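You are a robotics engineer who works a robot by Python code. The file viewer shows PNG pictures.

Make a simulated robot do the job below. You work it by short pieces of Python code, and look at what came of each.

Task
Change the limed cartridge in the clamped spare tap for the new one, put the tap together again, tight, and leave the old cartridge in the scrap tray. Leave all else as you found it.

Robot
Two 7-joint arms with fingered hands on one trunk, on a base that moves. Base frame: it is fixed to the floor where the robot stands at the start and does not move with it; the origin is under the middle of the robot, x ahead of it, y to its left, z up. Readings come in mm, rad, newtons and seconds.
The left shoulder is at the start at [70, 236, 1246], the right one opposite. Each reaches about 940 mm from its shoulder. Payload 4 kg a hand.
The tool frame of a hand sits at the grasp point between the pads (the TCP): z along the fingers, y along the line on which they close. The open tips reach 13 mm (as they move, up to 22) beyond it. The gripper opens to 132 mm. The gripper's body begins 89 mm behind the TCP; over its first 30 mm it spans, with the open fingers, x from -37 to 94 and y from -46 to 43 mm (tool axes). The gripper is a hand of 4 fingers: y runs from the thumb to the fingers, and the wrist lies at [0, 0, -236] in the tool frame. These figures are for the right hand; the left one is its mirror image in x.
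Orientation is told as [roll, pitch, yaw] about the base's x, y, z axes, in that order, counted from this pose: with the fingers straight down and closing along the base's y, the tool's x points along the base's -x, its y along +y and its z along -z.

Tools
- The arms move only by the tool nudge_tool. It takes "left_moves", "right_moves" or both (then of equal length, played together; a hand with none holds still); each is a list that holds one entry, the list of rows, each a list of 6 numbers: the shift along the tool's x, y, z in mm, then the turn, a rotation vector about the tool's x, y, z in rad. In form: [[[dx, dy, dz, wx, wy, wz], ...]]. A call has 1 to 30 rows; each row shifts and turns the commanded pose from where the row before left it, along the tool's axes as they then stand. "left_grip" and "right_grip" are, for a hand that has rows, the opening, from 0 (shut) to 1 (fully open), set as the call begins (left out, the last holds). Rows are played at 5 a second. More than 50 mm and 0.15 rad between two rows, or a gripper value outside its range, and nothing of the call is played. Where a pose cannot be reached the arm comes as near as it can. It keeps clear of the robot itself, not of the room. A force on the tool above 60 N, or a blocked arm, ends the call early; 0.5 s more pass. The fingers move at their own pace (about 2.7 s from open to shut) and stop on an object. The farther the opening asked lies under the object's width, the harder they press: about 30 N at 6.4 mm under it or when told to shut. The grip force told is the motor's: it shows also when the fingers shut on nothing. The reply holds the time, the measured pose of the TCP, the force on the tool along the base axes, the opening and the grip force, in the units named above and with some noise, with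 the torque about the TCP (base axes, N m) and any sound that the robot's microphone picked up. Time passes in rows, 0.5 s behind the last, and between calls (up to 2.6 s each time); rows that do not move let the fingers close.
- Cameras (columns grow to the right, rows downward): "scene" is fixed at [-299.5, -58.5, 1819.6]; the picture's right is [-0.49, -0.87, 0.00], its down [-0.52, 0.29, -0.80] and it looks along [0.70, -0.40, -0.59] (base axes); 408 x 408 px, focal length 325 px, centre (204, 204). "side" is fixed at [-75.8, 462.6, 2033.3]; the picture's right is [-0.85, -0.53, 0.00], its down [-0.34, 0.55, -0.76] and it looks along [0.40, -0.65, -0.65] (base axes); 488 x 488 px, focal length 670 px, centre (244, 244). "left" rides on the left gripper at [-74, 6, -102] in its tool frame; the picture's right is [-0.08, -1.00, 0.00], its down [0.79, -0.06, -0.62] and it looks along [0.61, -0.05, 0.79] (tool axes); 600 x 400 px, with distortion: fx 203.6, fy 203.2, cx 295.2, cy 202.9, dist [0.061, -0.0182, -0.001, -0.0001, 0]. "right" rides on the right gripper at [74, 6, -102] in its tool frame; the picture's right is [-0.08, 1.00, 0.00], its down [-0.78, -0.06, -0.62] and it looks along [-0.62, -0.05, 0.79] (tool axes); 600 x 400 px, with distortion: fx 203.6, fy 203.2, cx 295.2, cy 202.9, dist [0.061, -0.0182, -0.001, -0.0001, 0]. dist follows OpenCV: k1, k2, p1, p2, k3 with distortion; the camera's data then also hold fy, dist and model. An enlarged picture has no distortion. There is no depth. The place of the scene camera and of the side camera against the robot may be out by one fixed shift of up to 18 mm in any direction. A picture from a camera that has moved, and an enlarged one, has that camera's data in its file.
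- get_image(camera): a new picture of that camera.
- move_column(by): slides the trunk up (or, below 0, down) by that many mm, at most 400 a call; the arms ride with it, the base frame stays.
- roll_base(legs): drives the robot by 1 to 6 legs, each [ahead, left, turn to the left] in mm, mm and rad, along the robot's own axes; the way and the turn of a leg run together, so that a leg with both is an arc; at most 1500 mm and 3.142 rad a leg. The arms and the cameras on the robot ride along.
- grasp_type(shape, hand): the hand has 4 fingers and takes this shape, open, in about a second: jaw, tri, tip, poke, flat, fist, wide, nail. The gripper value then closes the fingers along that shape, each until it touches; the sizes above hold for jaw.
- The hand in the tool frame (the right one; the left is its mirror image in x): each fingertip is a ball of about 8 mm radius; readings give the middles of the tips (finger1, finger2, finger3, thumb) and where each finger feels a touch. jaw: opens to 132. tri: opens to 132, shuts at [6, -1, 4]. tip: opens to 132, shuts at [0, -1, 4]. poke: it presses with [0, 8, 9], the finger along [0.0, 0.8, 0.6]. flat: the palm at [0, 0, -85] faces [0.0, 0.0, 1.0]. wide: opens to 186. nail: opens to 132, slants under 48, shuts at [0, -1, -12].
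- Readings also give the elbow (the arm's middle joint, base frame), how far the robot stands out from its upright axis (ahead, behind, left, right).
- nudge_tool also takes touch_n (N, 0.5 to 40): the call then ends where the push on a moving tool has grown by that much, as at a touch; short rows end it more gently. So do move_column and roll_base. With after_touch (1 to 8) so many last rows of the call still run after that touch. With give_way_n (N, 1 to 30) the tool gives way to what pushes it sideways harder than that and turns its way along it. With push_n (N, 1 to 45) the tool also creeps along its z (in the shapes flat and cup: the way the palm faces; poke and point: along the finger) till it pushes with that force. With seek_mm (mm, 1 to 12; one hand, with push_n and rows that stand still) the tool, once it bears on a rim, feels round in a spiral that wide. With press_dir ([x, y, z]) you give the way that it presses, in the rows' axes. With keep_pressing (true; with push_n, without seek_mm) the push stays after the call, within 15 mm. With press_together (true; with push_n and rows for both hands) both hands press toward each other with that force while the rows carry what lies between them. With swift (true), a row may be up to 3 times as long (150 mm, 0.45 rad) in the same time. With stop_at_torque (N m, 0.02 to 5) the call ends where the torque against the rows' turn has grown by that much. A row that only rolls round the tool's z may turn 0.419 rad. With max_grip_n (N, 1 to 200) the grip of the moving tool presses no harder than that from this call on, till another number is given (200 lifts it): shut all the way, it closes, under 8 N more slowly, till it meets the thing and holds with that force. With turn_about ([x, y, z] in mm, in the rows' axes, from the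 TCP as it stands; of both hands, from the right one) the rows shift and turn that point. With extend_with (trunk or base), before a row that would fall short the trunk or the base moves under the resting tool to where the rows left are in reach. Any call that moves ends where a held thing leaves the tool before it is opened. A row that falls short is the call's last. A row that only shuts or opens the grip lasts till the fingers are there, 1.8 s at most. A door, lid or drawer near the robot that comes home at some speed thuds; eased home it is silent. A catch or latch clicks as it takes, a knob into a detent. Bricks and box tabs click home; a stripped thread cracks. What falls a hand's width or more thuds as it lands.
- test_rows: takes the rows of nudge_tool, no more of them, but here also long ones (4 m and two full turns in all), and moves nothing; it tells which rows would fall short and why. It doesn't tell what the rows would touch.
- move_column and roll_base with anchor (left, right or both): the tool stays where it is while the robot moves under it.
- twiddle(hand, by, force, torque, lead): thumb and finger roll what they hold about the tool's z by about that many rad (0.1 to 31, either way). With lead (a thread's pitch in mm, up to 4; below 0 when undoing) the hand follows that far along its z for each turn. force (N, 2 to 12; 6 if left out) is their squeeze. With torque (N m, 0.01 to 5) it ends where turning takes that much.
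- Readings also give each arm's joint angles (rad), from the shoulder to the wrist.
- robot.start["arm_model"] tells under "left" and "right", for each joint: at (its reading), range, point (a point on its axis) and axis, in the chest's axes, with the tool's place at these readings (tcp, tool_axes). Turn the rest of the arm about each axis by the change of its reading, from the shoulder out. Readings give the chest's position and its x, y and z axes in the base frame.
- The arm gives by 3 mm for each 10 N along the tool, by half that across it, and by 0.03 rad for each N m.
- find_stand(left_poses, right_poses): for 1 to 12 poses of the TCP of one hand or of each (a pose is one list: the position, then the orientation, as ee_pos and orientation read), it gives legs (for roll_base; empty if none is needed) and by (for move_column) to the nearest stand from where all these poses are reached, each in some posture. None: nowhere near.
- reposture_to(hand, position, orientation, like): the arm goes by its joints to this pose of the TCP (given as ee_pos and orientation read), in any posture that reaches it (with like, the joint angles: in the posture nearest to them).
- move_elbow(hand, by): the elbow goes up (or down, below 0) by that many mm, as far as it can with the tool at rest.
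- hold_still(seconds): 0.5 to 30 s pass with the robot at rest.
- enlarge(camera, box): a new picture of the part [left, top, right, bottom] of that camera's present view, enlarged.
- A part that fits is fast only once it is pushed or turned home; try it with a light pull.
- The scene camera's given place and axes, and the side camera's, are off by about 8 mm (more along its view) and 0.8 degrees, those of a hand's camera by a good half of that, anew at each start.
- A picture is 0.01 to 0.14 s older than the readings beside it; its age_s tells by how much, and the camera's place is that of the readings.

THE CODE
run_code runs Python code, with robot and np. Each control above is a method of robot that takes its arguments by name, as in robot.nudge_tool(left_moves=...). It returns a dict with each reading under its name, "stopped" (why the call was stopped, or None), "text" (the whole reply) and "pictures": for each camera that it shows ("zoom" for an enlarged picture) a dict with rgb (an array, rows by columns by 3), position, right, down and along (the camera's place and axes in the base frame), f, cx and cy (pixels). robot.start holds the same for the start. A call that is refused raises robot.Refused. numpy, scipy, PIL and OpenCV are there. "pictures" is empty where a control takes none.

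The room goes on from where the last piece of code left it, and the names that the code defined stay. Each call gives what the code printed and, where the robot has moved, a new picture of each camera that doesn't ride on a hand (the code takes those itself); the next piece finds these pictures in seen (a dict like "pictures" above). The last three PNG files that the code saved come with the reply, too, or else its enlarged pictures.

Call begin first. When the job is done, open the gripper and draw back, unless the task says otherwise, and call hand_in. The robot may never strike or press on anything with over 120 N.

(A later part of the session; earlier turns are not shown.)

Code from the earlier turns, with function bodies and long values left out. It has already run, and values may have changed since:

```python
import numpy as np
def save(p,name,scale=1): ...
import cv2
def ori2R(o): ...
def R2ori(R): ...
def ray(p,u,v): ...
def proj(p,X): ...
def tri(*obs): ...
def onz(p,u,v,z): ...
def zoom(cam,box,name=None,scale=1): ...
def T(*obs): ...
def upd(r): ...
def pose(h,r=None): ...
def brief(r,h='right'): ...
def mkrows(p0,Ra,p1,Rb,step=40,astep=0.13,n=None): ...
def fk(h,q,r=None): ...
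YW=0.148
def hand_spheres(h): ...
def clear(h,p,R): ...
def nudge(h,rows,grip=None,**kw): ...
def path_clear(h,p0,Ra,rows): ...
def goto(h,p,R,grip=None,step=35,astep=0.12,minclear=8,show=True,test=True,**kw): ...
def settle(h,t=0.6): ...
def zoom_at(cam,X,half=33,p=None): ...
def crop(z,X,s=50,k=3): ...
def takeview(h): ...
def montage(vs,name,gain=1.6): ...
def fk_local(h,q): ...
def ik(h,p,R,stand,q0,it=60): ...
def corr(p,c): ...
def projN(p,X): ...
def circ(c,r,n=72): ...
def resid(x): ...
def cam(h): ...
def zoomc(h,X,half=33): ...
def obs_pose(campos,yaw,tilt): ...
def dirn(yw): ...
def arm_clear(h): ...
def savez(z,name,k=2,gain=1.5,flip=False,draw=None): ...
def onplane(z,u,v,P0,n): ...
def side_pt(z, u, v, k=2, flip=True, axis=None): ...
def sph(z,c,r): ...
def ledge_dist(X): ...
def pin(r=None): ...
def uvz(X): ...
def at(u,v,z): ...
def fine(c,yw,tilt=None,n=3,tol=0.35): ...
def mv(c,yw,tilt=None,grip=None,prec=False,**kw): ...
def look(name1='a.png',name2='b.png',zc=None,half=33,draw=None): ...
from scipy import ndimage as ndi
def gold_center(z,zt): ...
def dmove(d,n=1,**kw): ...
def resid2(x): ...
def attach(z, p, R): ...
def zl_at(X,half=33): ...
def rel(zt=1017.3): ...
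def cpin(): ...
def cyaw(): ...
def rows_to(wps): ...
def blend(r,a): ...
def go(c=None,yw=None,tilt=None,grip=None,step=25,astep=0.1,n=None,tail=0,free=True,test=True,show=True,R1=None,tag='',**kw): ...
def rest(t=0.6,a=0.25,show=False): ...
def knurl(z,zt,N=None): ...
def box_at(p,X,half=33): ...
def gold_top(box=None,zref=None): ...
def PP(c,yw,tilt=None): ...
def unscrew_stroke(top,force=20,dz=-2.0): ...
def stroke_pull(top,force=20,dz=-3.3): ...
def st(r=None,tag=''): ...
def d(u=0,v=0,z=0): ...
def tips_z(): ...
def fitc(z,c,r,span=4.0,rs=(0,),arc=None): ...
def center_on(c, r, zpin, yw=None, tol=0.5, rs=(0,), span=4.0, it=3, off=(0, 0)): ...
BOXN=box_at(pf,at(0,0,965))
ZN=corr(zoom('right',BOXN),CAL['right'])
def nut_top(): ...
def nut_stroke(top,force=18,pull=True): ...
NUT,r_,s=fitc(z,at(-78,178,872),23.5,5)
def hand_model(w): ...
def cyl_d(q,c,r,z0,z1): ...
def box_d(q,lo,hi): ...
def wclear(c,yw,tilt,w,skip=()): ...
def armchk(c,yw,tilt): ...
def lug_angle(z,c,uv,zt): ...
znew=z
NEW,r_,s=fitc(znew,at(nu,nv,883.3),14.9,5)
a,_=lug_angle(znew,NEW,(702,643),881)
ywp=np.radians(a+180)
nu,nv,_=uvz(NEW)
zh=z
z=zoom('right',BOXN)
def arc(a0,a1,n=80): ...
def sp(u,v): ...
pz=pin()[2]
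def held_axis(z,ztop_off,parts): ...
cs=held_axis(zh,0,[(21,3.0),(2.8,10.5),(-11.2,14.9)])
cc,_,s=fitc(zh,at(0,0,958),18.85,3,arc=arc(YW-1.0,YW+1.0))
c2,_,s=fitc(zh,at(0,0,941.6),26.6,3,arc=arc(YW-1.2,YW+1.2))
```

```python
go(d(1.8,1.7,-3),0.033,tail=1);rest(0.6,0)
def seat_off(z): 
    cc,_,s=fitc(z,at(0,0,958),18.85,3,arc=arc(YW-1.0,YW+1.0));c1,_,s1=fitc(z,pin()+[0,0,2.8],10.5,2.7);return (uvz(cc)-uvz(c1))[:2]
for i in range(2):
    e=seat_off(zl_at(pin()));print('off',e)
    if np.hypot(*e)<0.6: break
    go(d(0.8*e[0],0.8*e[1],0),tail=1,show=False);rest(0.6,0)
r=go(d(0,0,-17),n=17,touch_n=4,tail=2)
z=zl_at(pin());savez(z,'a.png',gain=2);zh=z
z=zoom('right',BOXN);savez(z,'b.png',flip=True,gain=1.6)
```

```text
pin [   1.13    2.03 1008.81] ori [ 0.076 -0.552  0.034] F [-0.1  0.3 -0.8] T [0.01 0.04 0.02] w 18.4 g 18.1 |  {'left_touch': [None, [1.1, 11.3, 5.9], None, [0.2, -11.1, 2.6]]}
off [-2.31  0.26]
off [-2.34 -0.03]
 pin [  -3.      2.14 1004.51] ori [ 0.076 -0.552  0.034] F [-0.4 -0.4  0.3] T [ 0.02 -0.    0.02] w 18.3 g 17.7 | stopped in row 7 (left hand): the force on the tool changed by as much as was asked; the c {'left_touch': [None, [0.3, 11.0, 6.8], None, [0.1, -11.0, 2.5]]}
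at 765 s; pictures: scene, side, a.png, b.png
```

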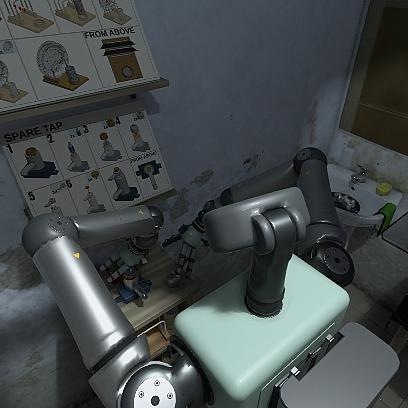

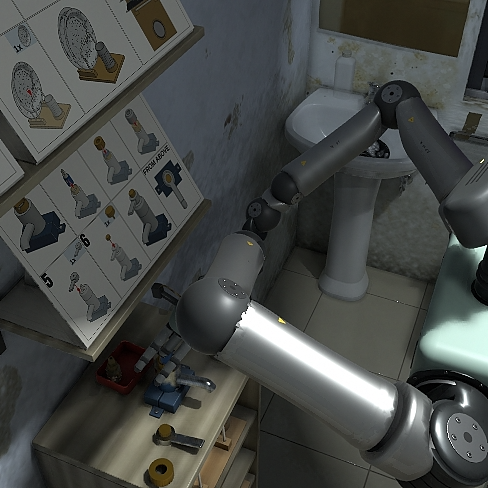

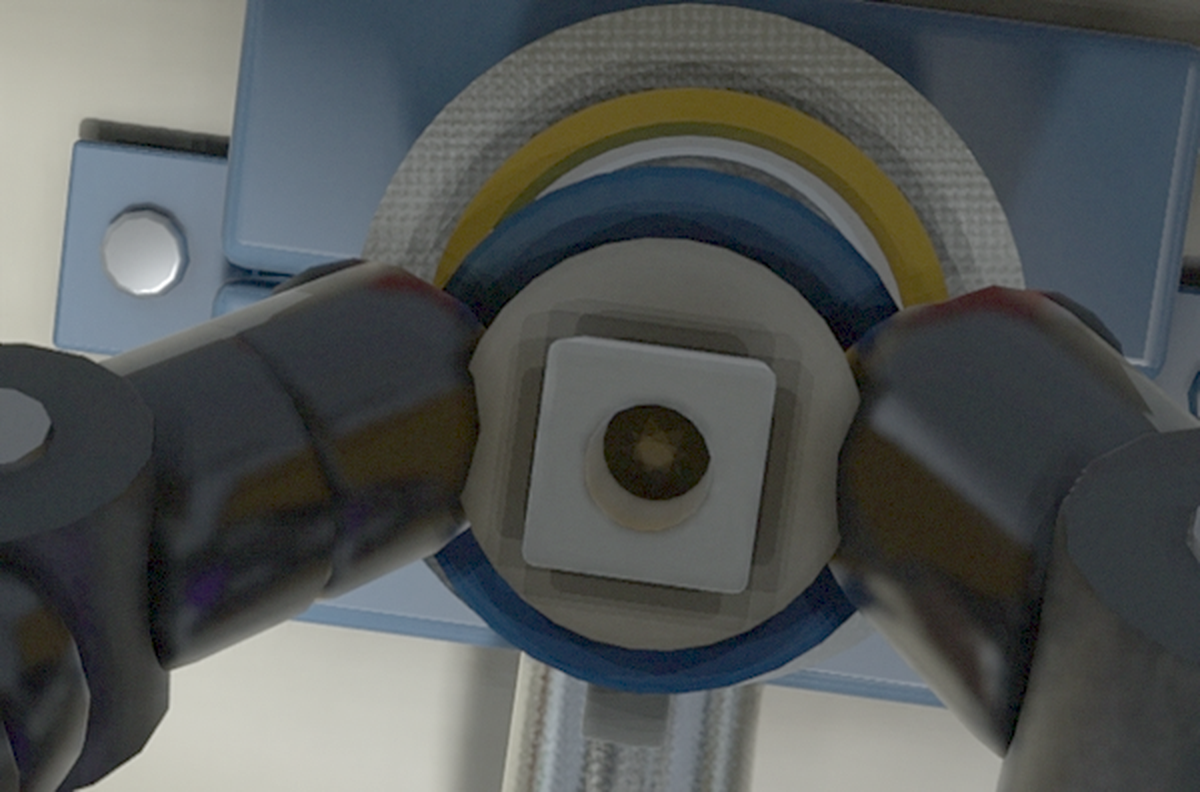

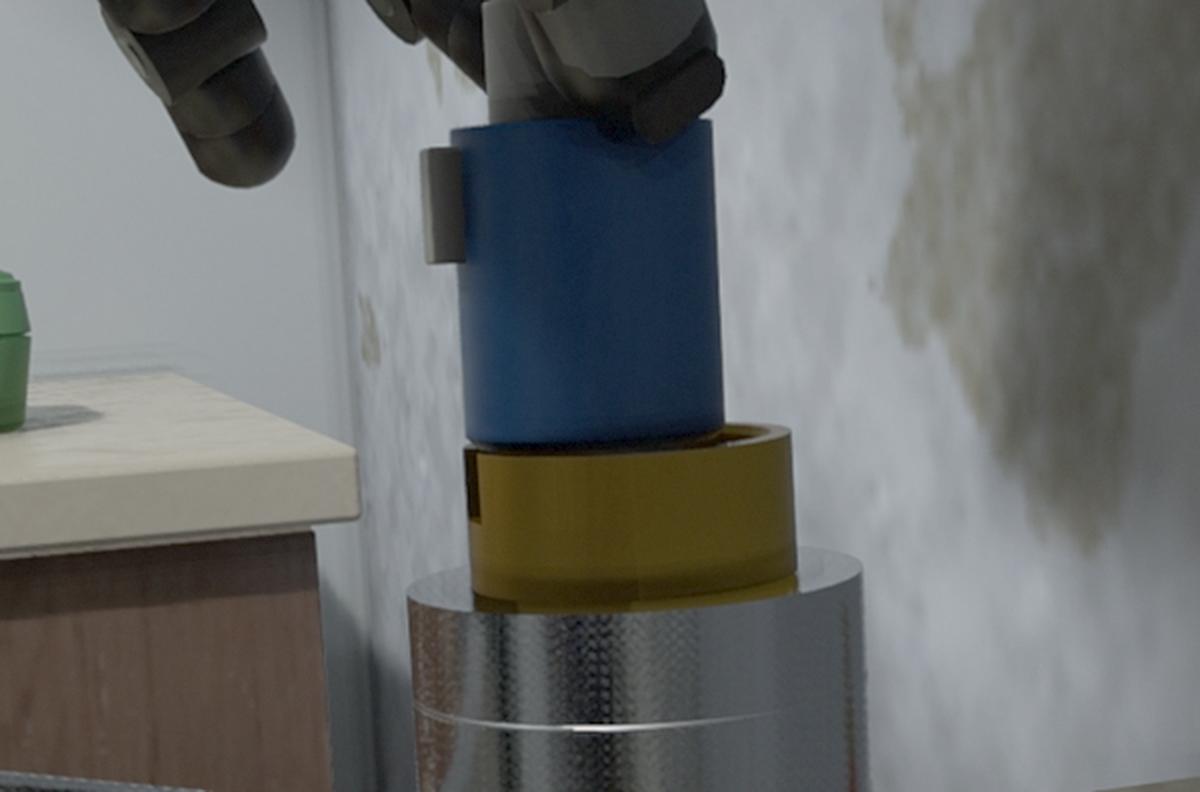

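```python
go(d(0,0,3),n=2,tail=1);rest(0.6,0)
def blue_side():
    z=zoom('right',BOXN);hsv=cv2.cvtColor(cv2.GaussianBlur(z['rgb'],(3,3),0),cv2.COLOR_RGB2HSV)
    m=(hsv[...,0]>95)&(hsv[...,0]<120)&(hsv[...,1]>110);m=ndi.binary_opening(m,iterations=2);L,n=ndi.label(m);k=1+np.argmax(ndi.sum(m,L,range(1,n+1)));m=L==k
    rows=np.where(m.any(1))[0];v=rows.min()+16;cs=np.where(m[v])[0]
    return (side_pt(ZN,cs.min(),v,1,False)+side_pt(ZN,cs.max()+1,v,1,False))/2
def seat_off(z): 
    cc,_,s=fitc(z,at(0,0,941.6),26.6,4.5,arc=arc(YW-1.1,YW+1.1));c1,_,s1=fitc(z,pin()+[0,0,2.8],10.5,2.7);return (uvz(cc)-uvz(c1))[:2]
for i in range(4):
    e=seat_off(zl_at(pin()));print('off',e,'side',blue_side(),'(collar at -0.55)')
    if np.hypot(*e)<0.6 or i==3: break
    go(d(0.85*e[0],0.85*e[1],0),tail=1,show=False);rest(0.6,0)
z=zl_at(pin());savez(z,'a.png',gain=2);zh=z
z=zoom('right',BOXN);savez(z,'b.png',flip=True,gain=1.6)
```

```text
pin [  -4.12    2.1  1007.71] ori [ 0.076 -0.552  0.034] F [-0.4 -0.1 -0.6] T [ 0.01 -0.02  0.  ] w 17.8 g 17.9 |  {'left_touch': [None, [1.2, 11.3, 7.3], None, [0.2, -10.5, 3.0]]}
off [ 3.15 -1.15] side [ -4.5 964.7] (collar at -0.55)
off [1.15 0.36] side [ -1.95 964.6 ] (collar at -0.55)
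off [-0.45 -0.21] side [ -0.5 963.8] (collar at -0.55)
at 769 s; pictures: scene, side, a.png, b.png
```

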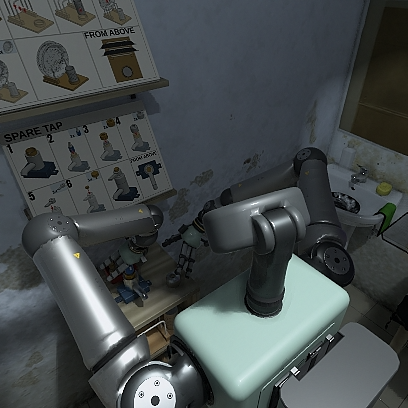

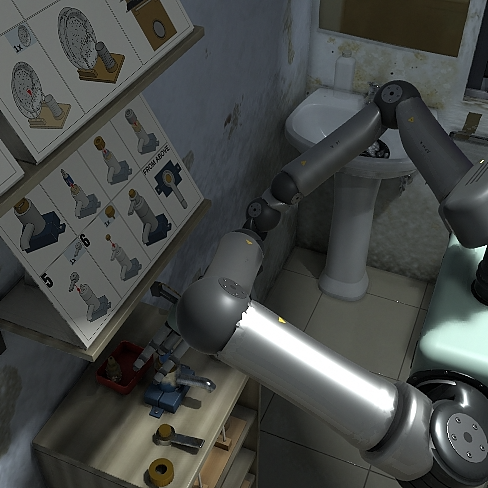

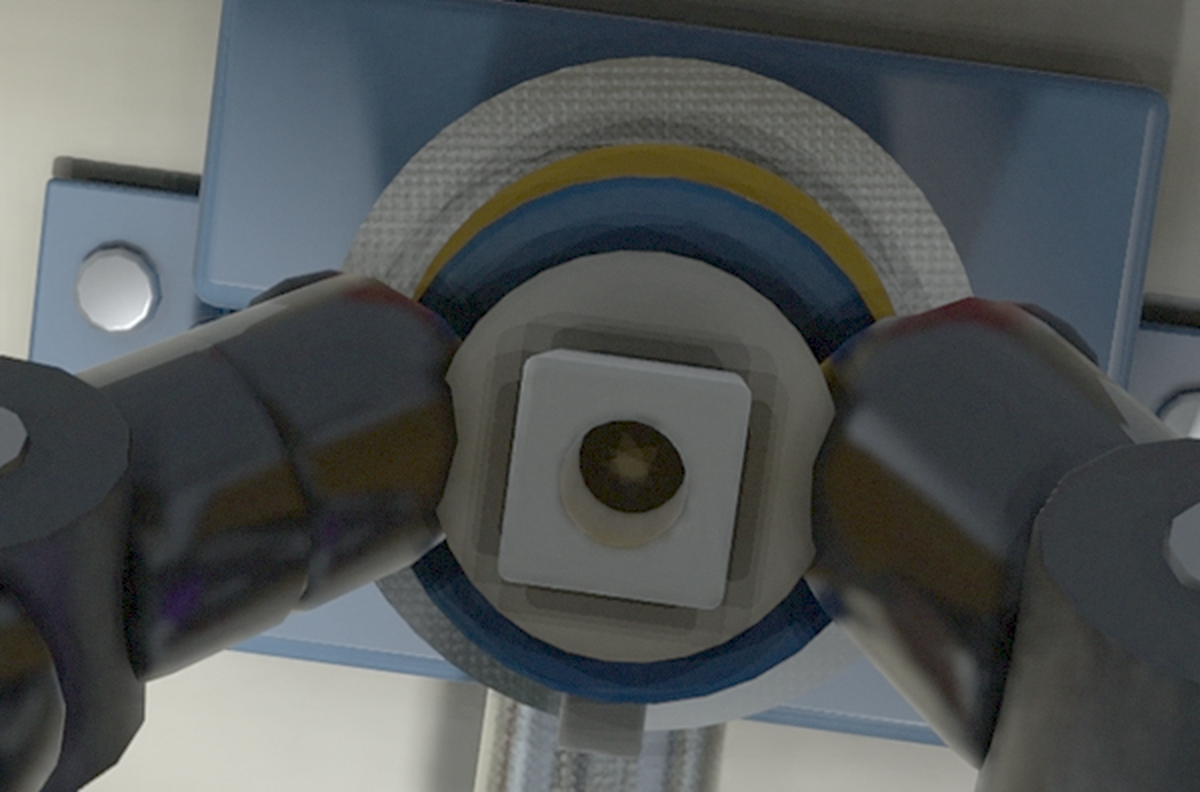

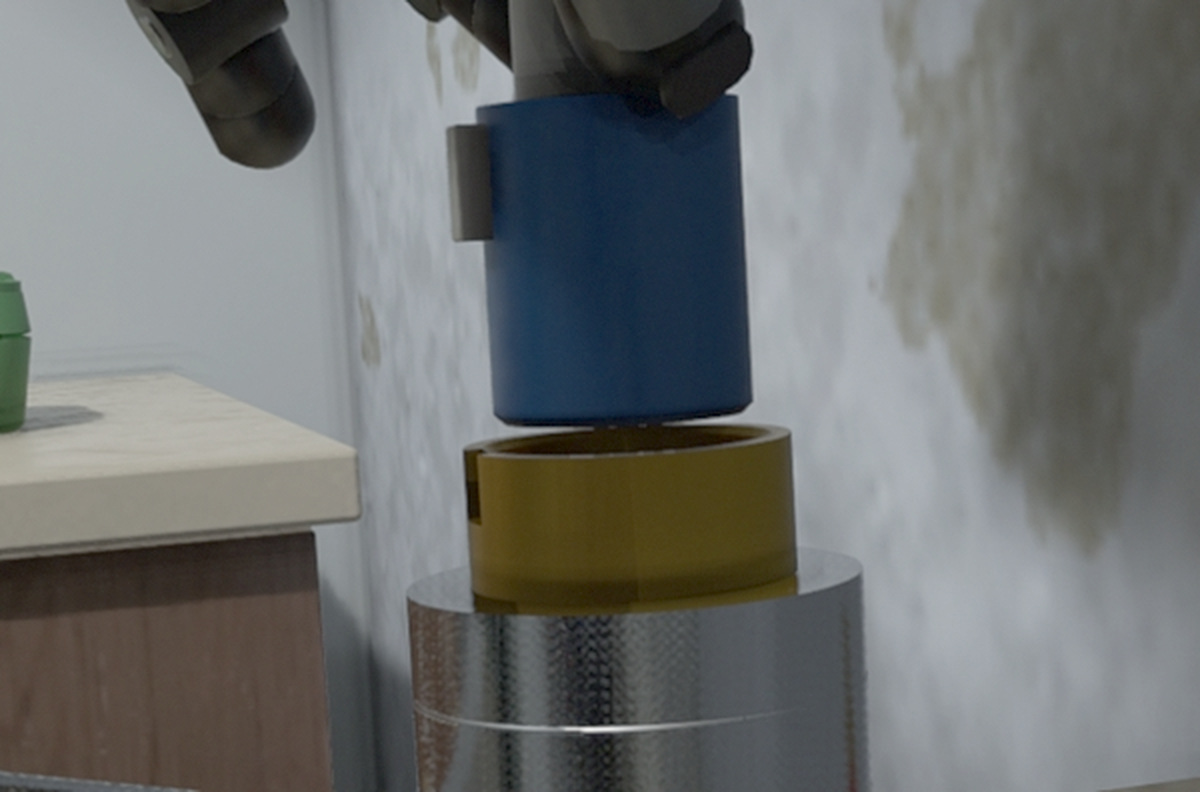

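```python
r=go(d(0,0,-21),n=21,touch_n=4,tail=2)
z=zl_at(pin());savez(z,'a.png',gain=2);zh=z
z=zoom('right',BOXN);savez(z,'b.png',flip=True,gain=1.6)
```

```text
pin [  1.02   0.63 987.81] ori [ 0.076 -0.552  0.034] F [ 0.3  0.1 -0. ] T [ 0.01 -0.   -0.02] w 17.8 g 17.5 |  {'left_touch': [None, [1.4, 11.3, 6.8], None, [0.2, -11.2, 2.7]]}
at 774 s; pictures: scene, side, a.png, b.png
```

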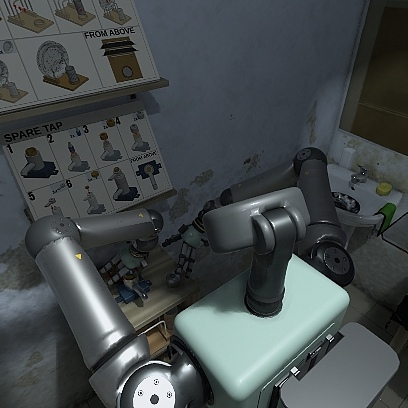

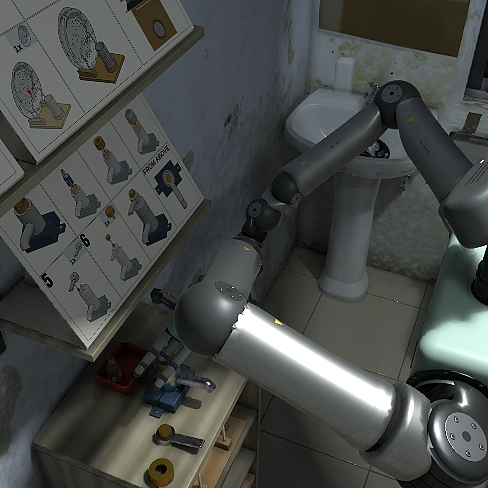

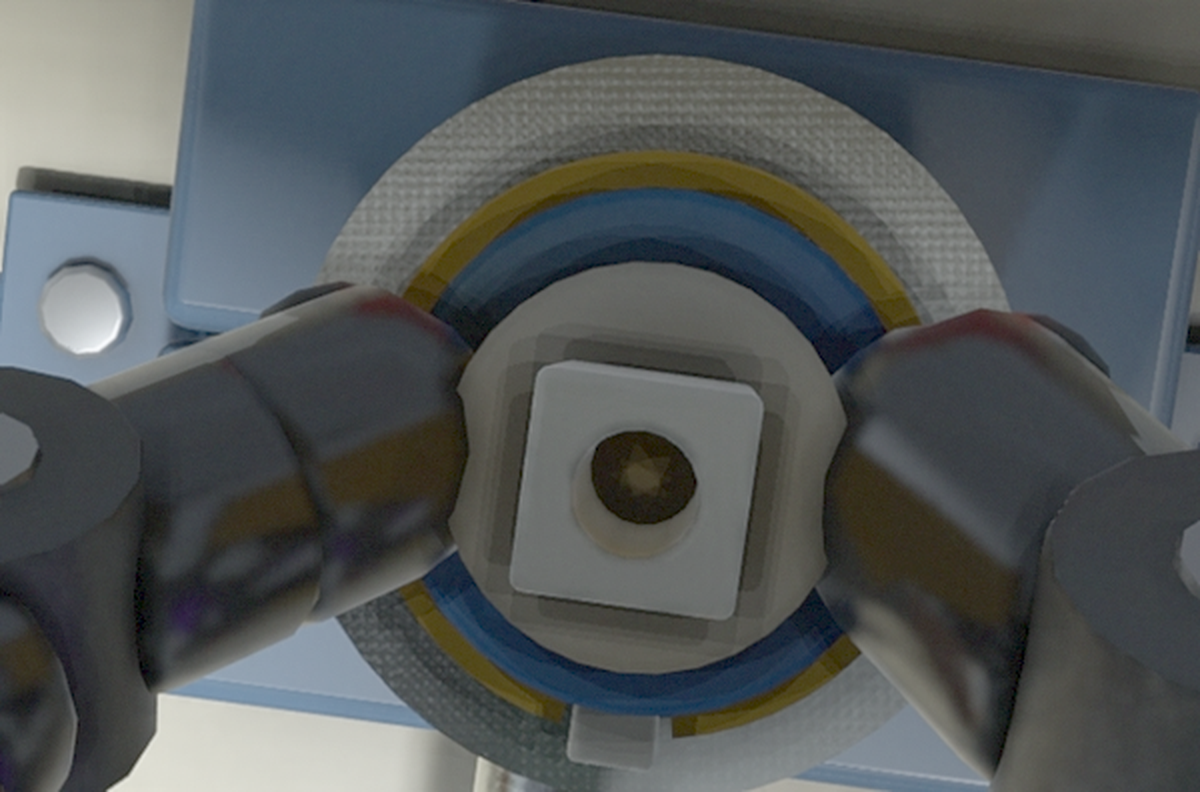

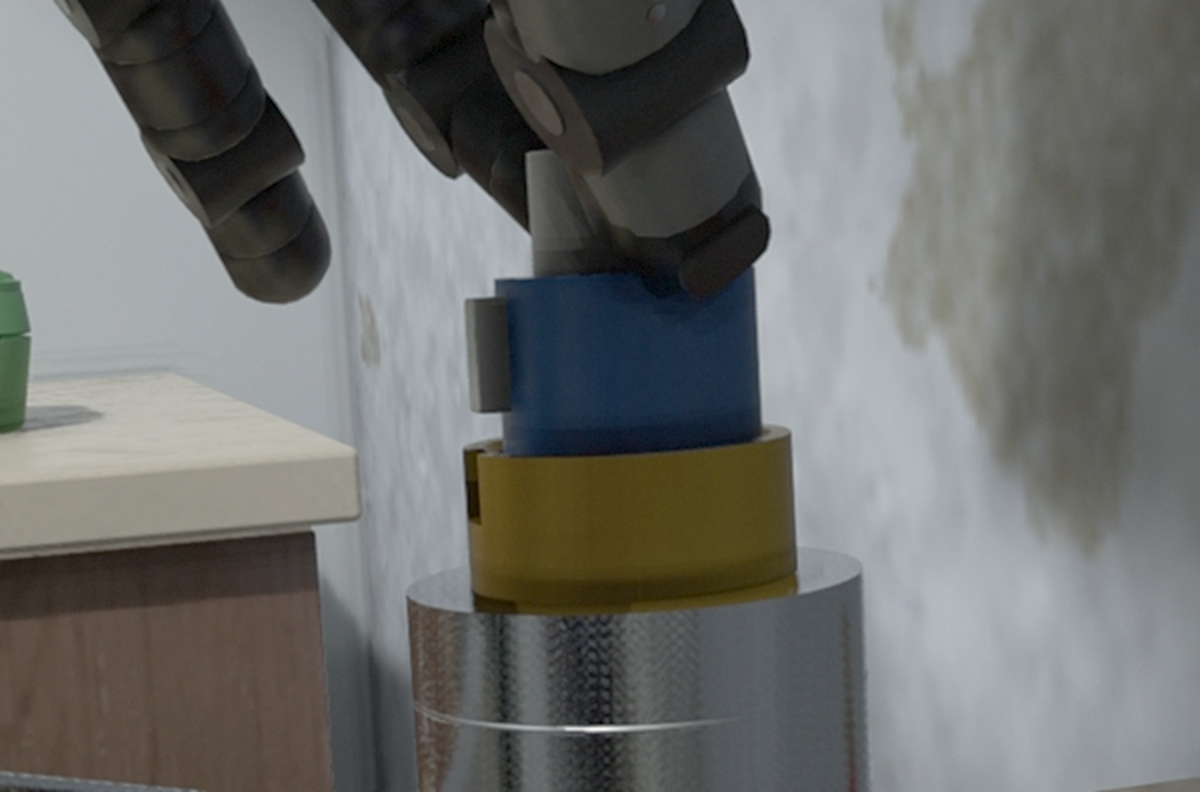

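```python
r=go(d(0,-0.2,-15),n=15,touch_n=4,tail=2)
r=go(d(0,0,-4),n=8,touch_n=8,tail=2)
z=zoom('right',BOXN);savez(z,'a.png',flip=True,gain=1.6)
rest(0.6,0,show=True)
go(grip=0.28,tail=4)
go(d(0,0,38),step=8);go(at(-10,0,1012),0.0,show=False);rest(show=True)
z=zl_at(at(0,0,975));savez(z,'b.png',gain=1.8);zst=z
z=zoom('right',BOXN);savez(z,'c.png',flip=True,gain=1.6)
```

```text
pin [  0.04   0.18 975.61] ori [ 0.078 -0.552  0.033] F [-0.5  0.3  0. ] T [ 0.05 -0.04  0.01] w 17.8 g 18.2 | stopped in row 15 (left hand): the force on the tool changed by as much as was asked; the  {'left_touch': [None, [1.9, 10.5, 7.2], None, [0.3, -10.9, 3.4]]}
 pin [  0.16   0.26 975.22] ori [ 0.08  -0.554  0.03 ] F [-1.   1.3  6. ] T [ 0.11 -0.04  0.02] w 18.0 g 17.9 |  {'left_touch': [None, [1.3, 10.9, 7.7], None, [-0.1, -10.8, 2.5]]}
rest pin [  0.16   0.26 975.22] ori [ 0.08  -0.554  0.03 ] F [-0.7  1.4  6.2] T [0.09 0.01 0.02] w 18.0 g 18.2 |  {'left_touch': [None, [1.0, 10.7, 7.7], None, [-0.3, -11.7, 3.1]]}
 pin [  0.51  -0.11 975.31] ori [ 0.075 -0.553  0.034] F [-0.2  0.4  0.4] T [-0.01  0.    0.02] w 37.8 g 0.1 |  
 pin [  -0.81    0.5  1010.51] ori [ 0.075 -0.553  0.034] F [0.2 0.6 1.2] T [ 0.02 -0.    0.05] w 37.8 g 0.0 |  
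rest pin [ -11.95   -0.97 1013.8 ] ori [ 0.074 -0.547 -0.003] F [-0.2  0.3  0. ] T [0.   0.01 0.01] w 37.8 g 0.1 |
at 785 s; pictures: scene, side, a.png, b.png, c.png
```

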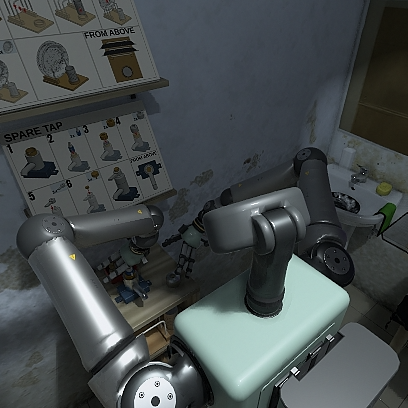

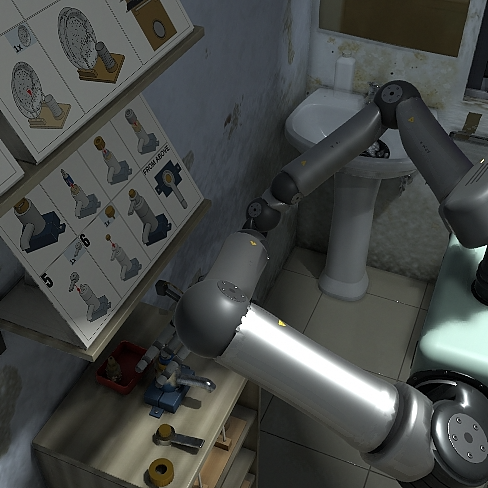

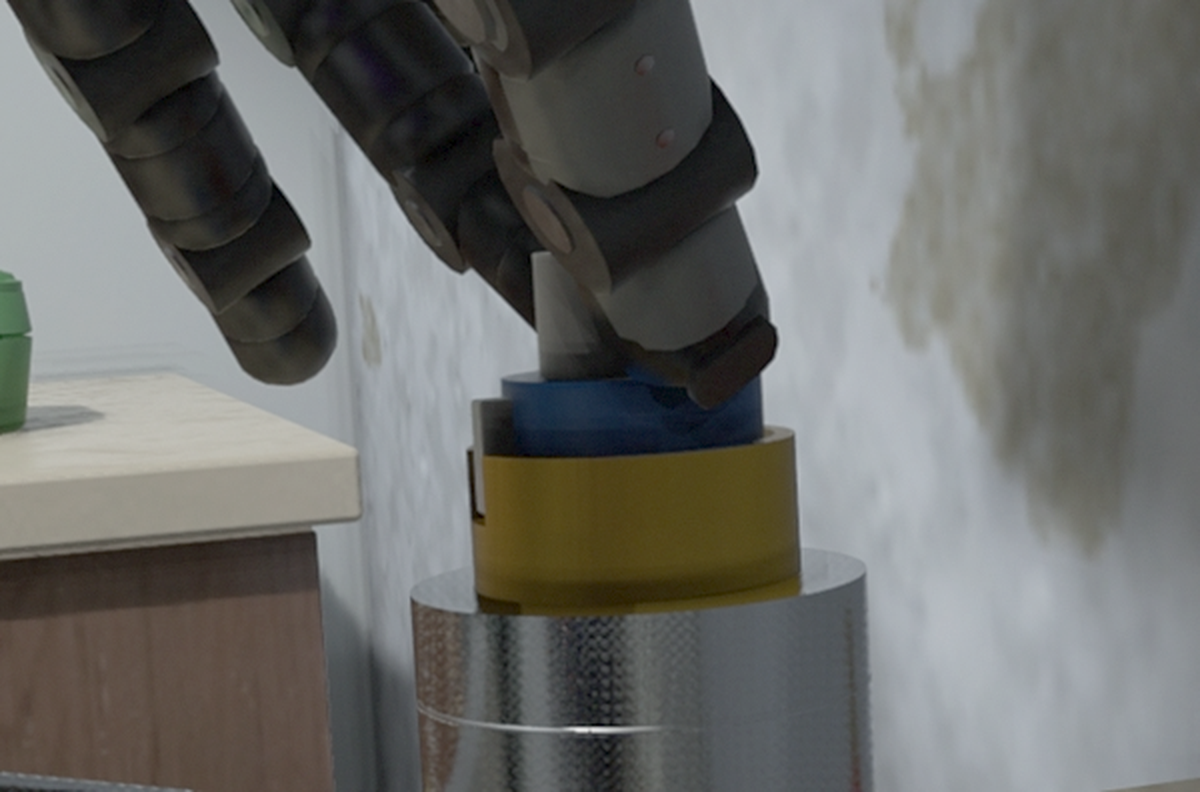

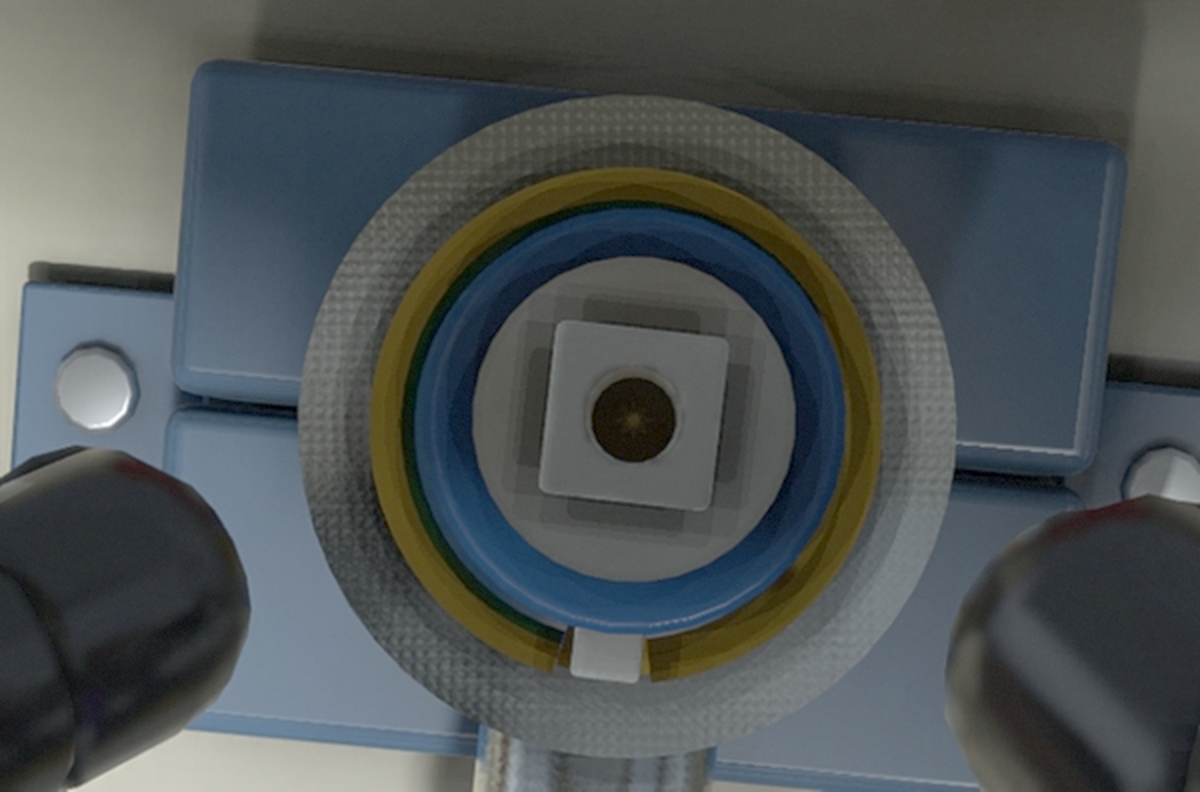

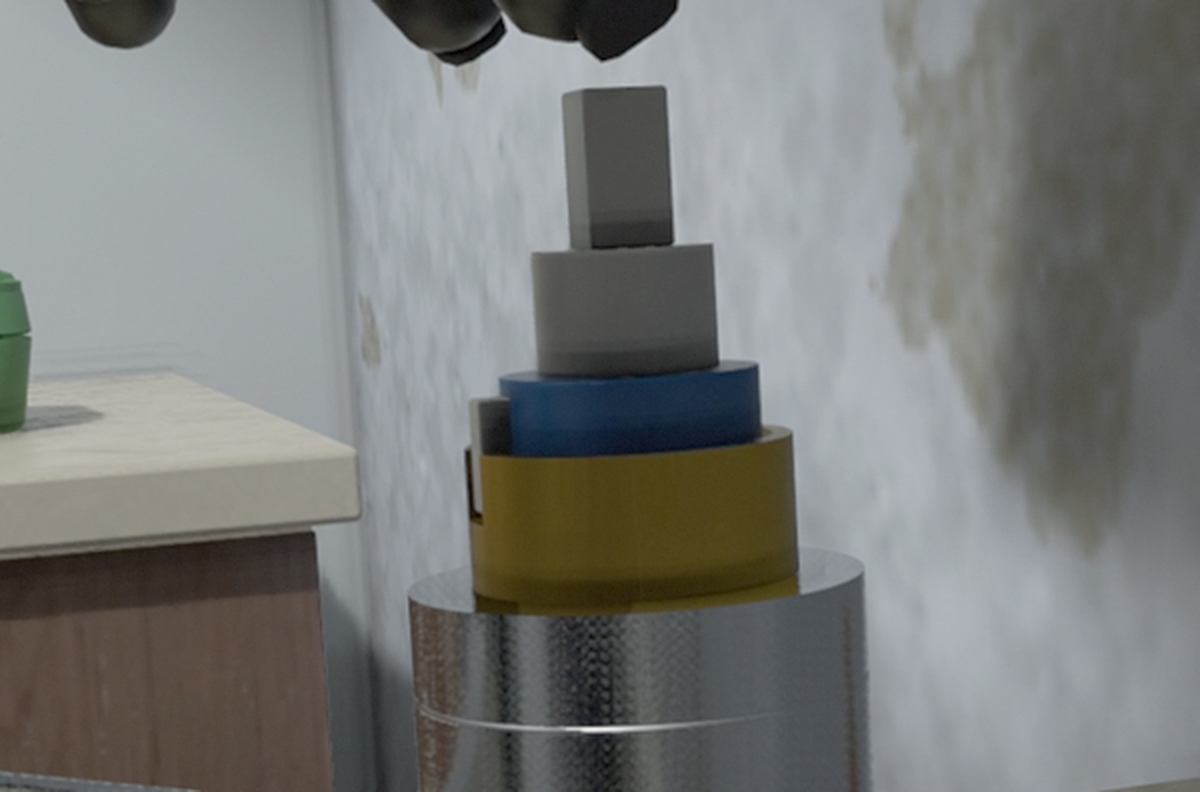

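```python
ROLL=0.04
nu,nv,_=uvz(NUT)
go(at(-30,20,1022),0.0,show=False)
go(at(nu,nv,1000),0.0,grip=0.43,step=25,show=False)
go(at(nu,nv,895),0.0,step=20,show=False);rest()
z,cc=center_on(NUT,23.5,895,span=5,it=2)
go(d(0,0,864.5-cpin()[2]),step=5,touch_n=4);rest(0.5,0)
z,cc=center_on(NUT,23.5,864,span=3.5)
savez(z,'a.png',gain=1.5,draw=[(circ(cc,23.5),(255,0,0)),([pin()],(0,255,0))])
r=go(grip=0.0,tail=5,max_grip_n=18)
r=go(d(0,0,20),n=4,tail=1)
go(at(nu,nv,1022),0.0,step=20,show=False)
go(at(0,0,1022),0.3,step=20,show=False);rest();rest(show=True)
z=zl_at(pin(),40);savez(z,'b.png',gain=1.5);zh=z
z=zoomc('right',at(0,0,990),45);savez(z,'c.png',flip=True,gain=1.5);zO=z
```

```text
centre off [ 0.32 -0.32] r 23.5 score 0.08 pin [-77.72 182.98 894.88]
 pin [-77.65 182.76 864.88] ori [ 0.037 -0.545  0.002] F [-0.8  0.4 -0.1] T [-0.   -0.03 -0.03] w 56.1 g 0.1 |  
   centre off [ 0.06 -1.39] r 23.5 score 0.072 pin [-77.54 182.85 865.28]
   centre off [0.08 0.83] r 23.5 score 0.07 pin [-77.54 180.82 866.38]
   centre off [0.07 0.73] r 23.5 score 0.07 pin [-77.52 180.93 866.38]
 pin [-77.01 181.66 865.38] ori [ 0.037 -0.545  0.004] F [0.  0.2 0. ] T [-0.   -0.03 -0.01] w 41.2 g 18.6 |  {'left_touch': [None, [-0.2, 23.5, 5.0], None, [0.3, -22.3, 3.0]]}
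 pin [-79.42 182.42 885.78] ori [ 0.037 -0.545  0.002] F [ 0.4 -0.3 -1.5] T [ 0.01 -0.01  0.01] w 41.2 g 18.3 |  {'left_touch': [None, [-0.4, 23.0, 5.1], None, [0.1, -23.0, 3.1]]}
rest pin [   1.7    -0.05 1022.99] ori [ 0.038 -0.548  0.301] F [-0.2 -0.3 -1.3] T [ 0.03 -0.03  0.02] w 41.2 g 18.2 |  {'left_touch': [None, [-0.2, 22.7, 4.9], None, [0.3, -22.4, 3.8]]}
at 806 s; pictures: scene, side, a.png, b.png, c.png
```

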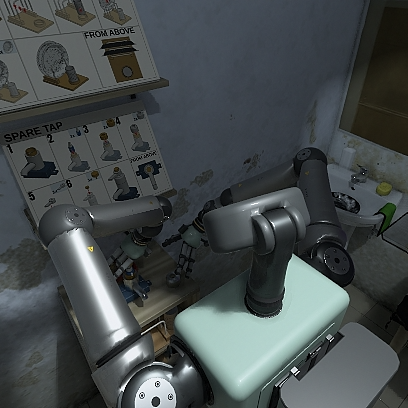

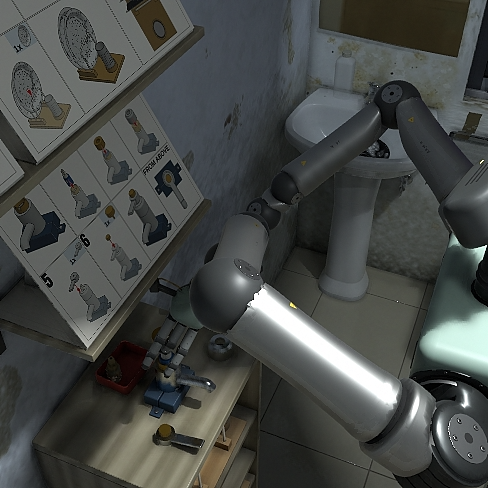

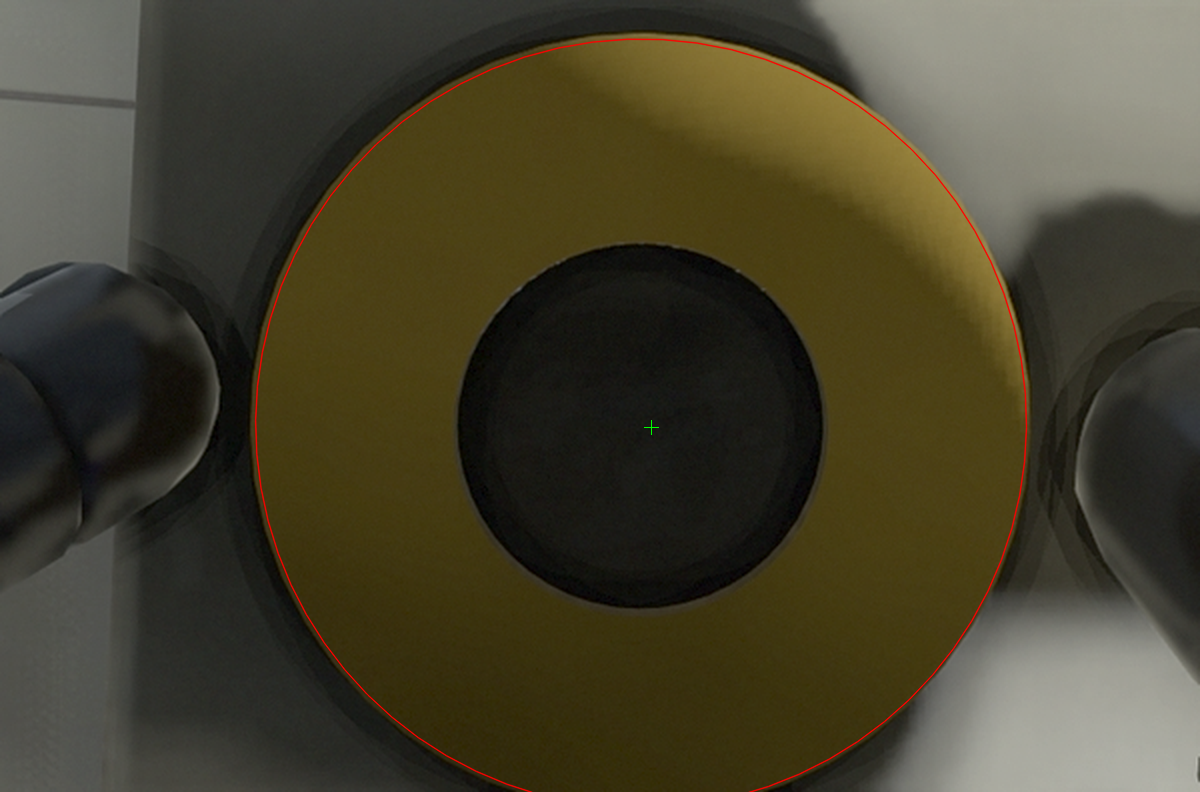

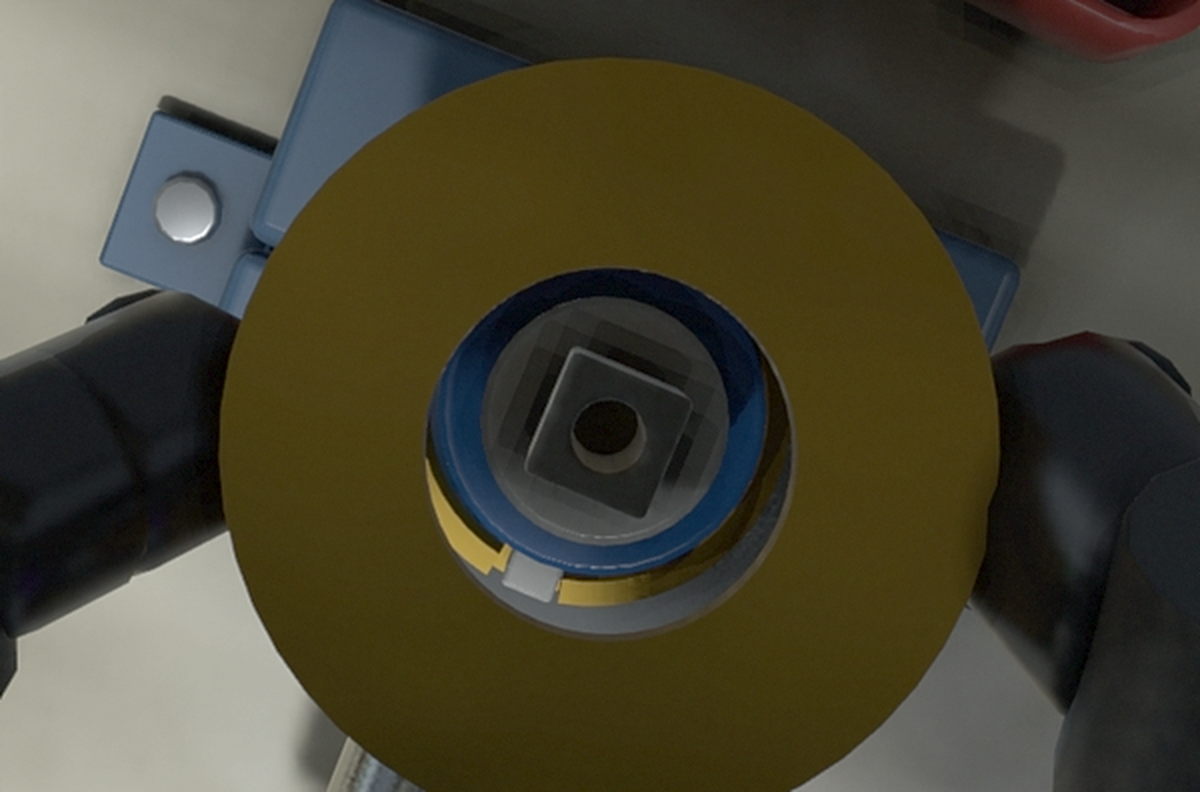

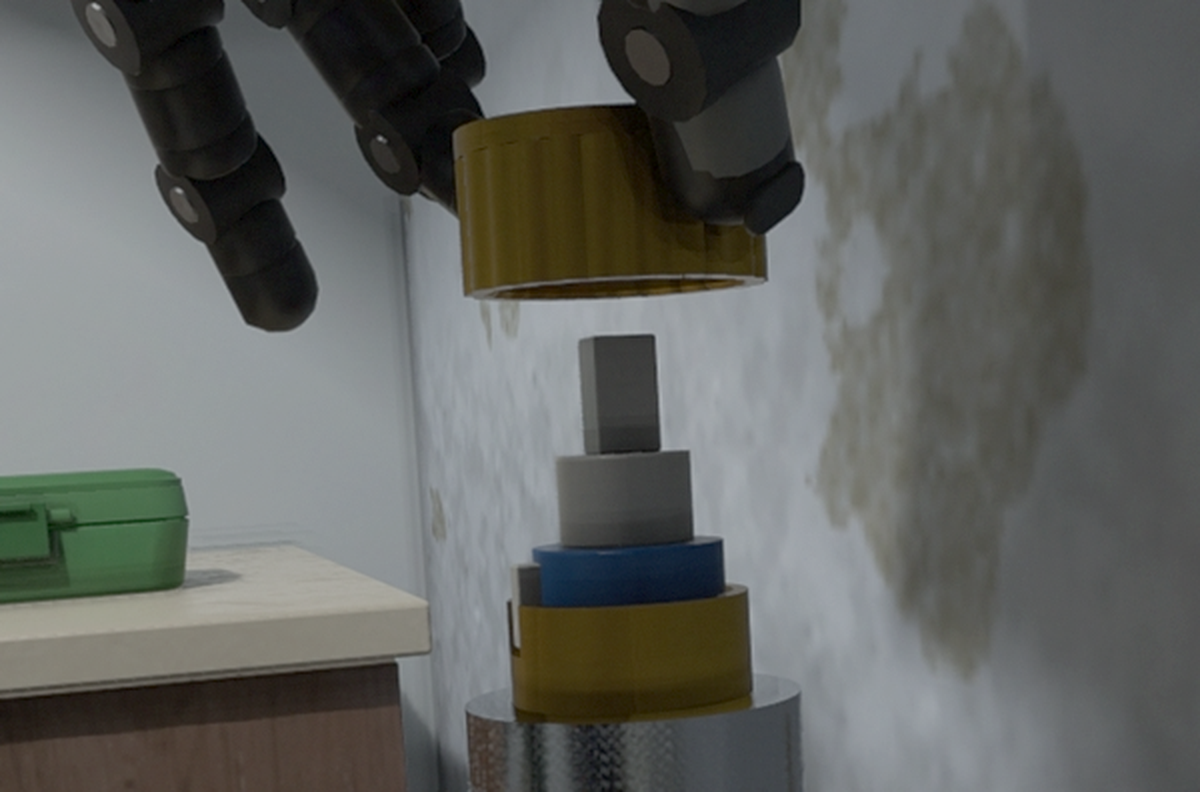

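```python
print('nut bottom',side_pt(zO,463,294),side_pt(zO,767,280),'top L',side_pt(zO,453,133),'neck',side_pt(zO,556,458),side_pt(zO,689,451))
NDZ=6.8
def nut_off(z):
    c1,_,s1=fitc(z,pin()+[0,0,NDZ],23.5,2.7);c2,_,s2=fitc(z,at(0,0,998.2),2.9,3.0)
    return (uvz(c2)-uvz(c1))[:2],c1,c2
go(at(0,0,1010),0.7,step=6,astep=0.08,show=False);rest()
for zp in (1000,987):
    r=go(d(0,0,zp-cpin()[2]),step=3,touch_n=3,show=False);rest(0.6,0)
    for i in range(3):
        z=zl_at(pin(),40);e,c1,c2=nut_off(z);print(zp,'off',e,uvz(pin()),r['stopped'])
        if np.hypot(*e)<0.45 or i==2: break
        go(d(0.85*e[0],0.85*e[1],0),tail=1,show=False);rest(0.6,0)
savez(z,'a.png',gain=1.8,draw=[(circ(c1,23.5),(255,0,0)),(circ(c1,11.1),(255,0,0)),(circ(c2,2.9),(0,255,0))])
z=zoom('right',BOXN);savez(z,'b.png',flip=True,gain=1.6)
```

```text
nut bottom [ -23.6 1005.8] [  23.3 1005.5] top L [ -23.5 1030.1] neck [-10.9 979.9] [  9.9 979.9]
1000 off [-0.75 -0.77] [   1.11    0.52 1000.1 ] None
1000 off [ 0.09 -0.59] [  -0.4    -1.48 1000.3 ] None
1000 off [-0.35 -0.12] [  0.42  -1.4  999.9 ] None
987 off [0.13 1.02] [ -0.05  -2.54 987.  ] None
987 off [0.35 0.48] [ -0.32  -2.3  986.9 ] None
987 off [-0.14  1.26] [  0.21  -2.79 986.7 ] None
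at 817 s; pictures: scene, side, a.png, b.png
```

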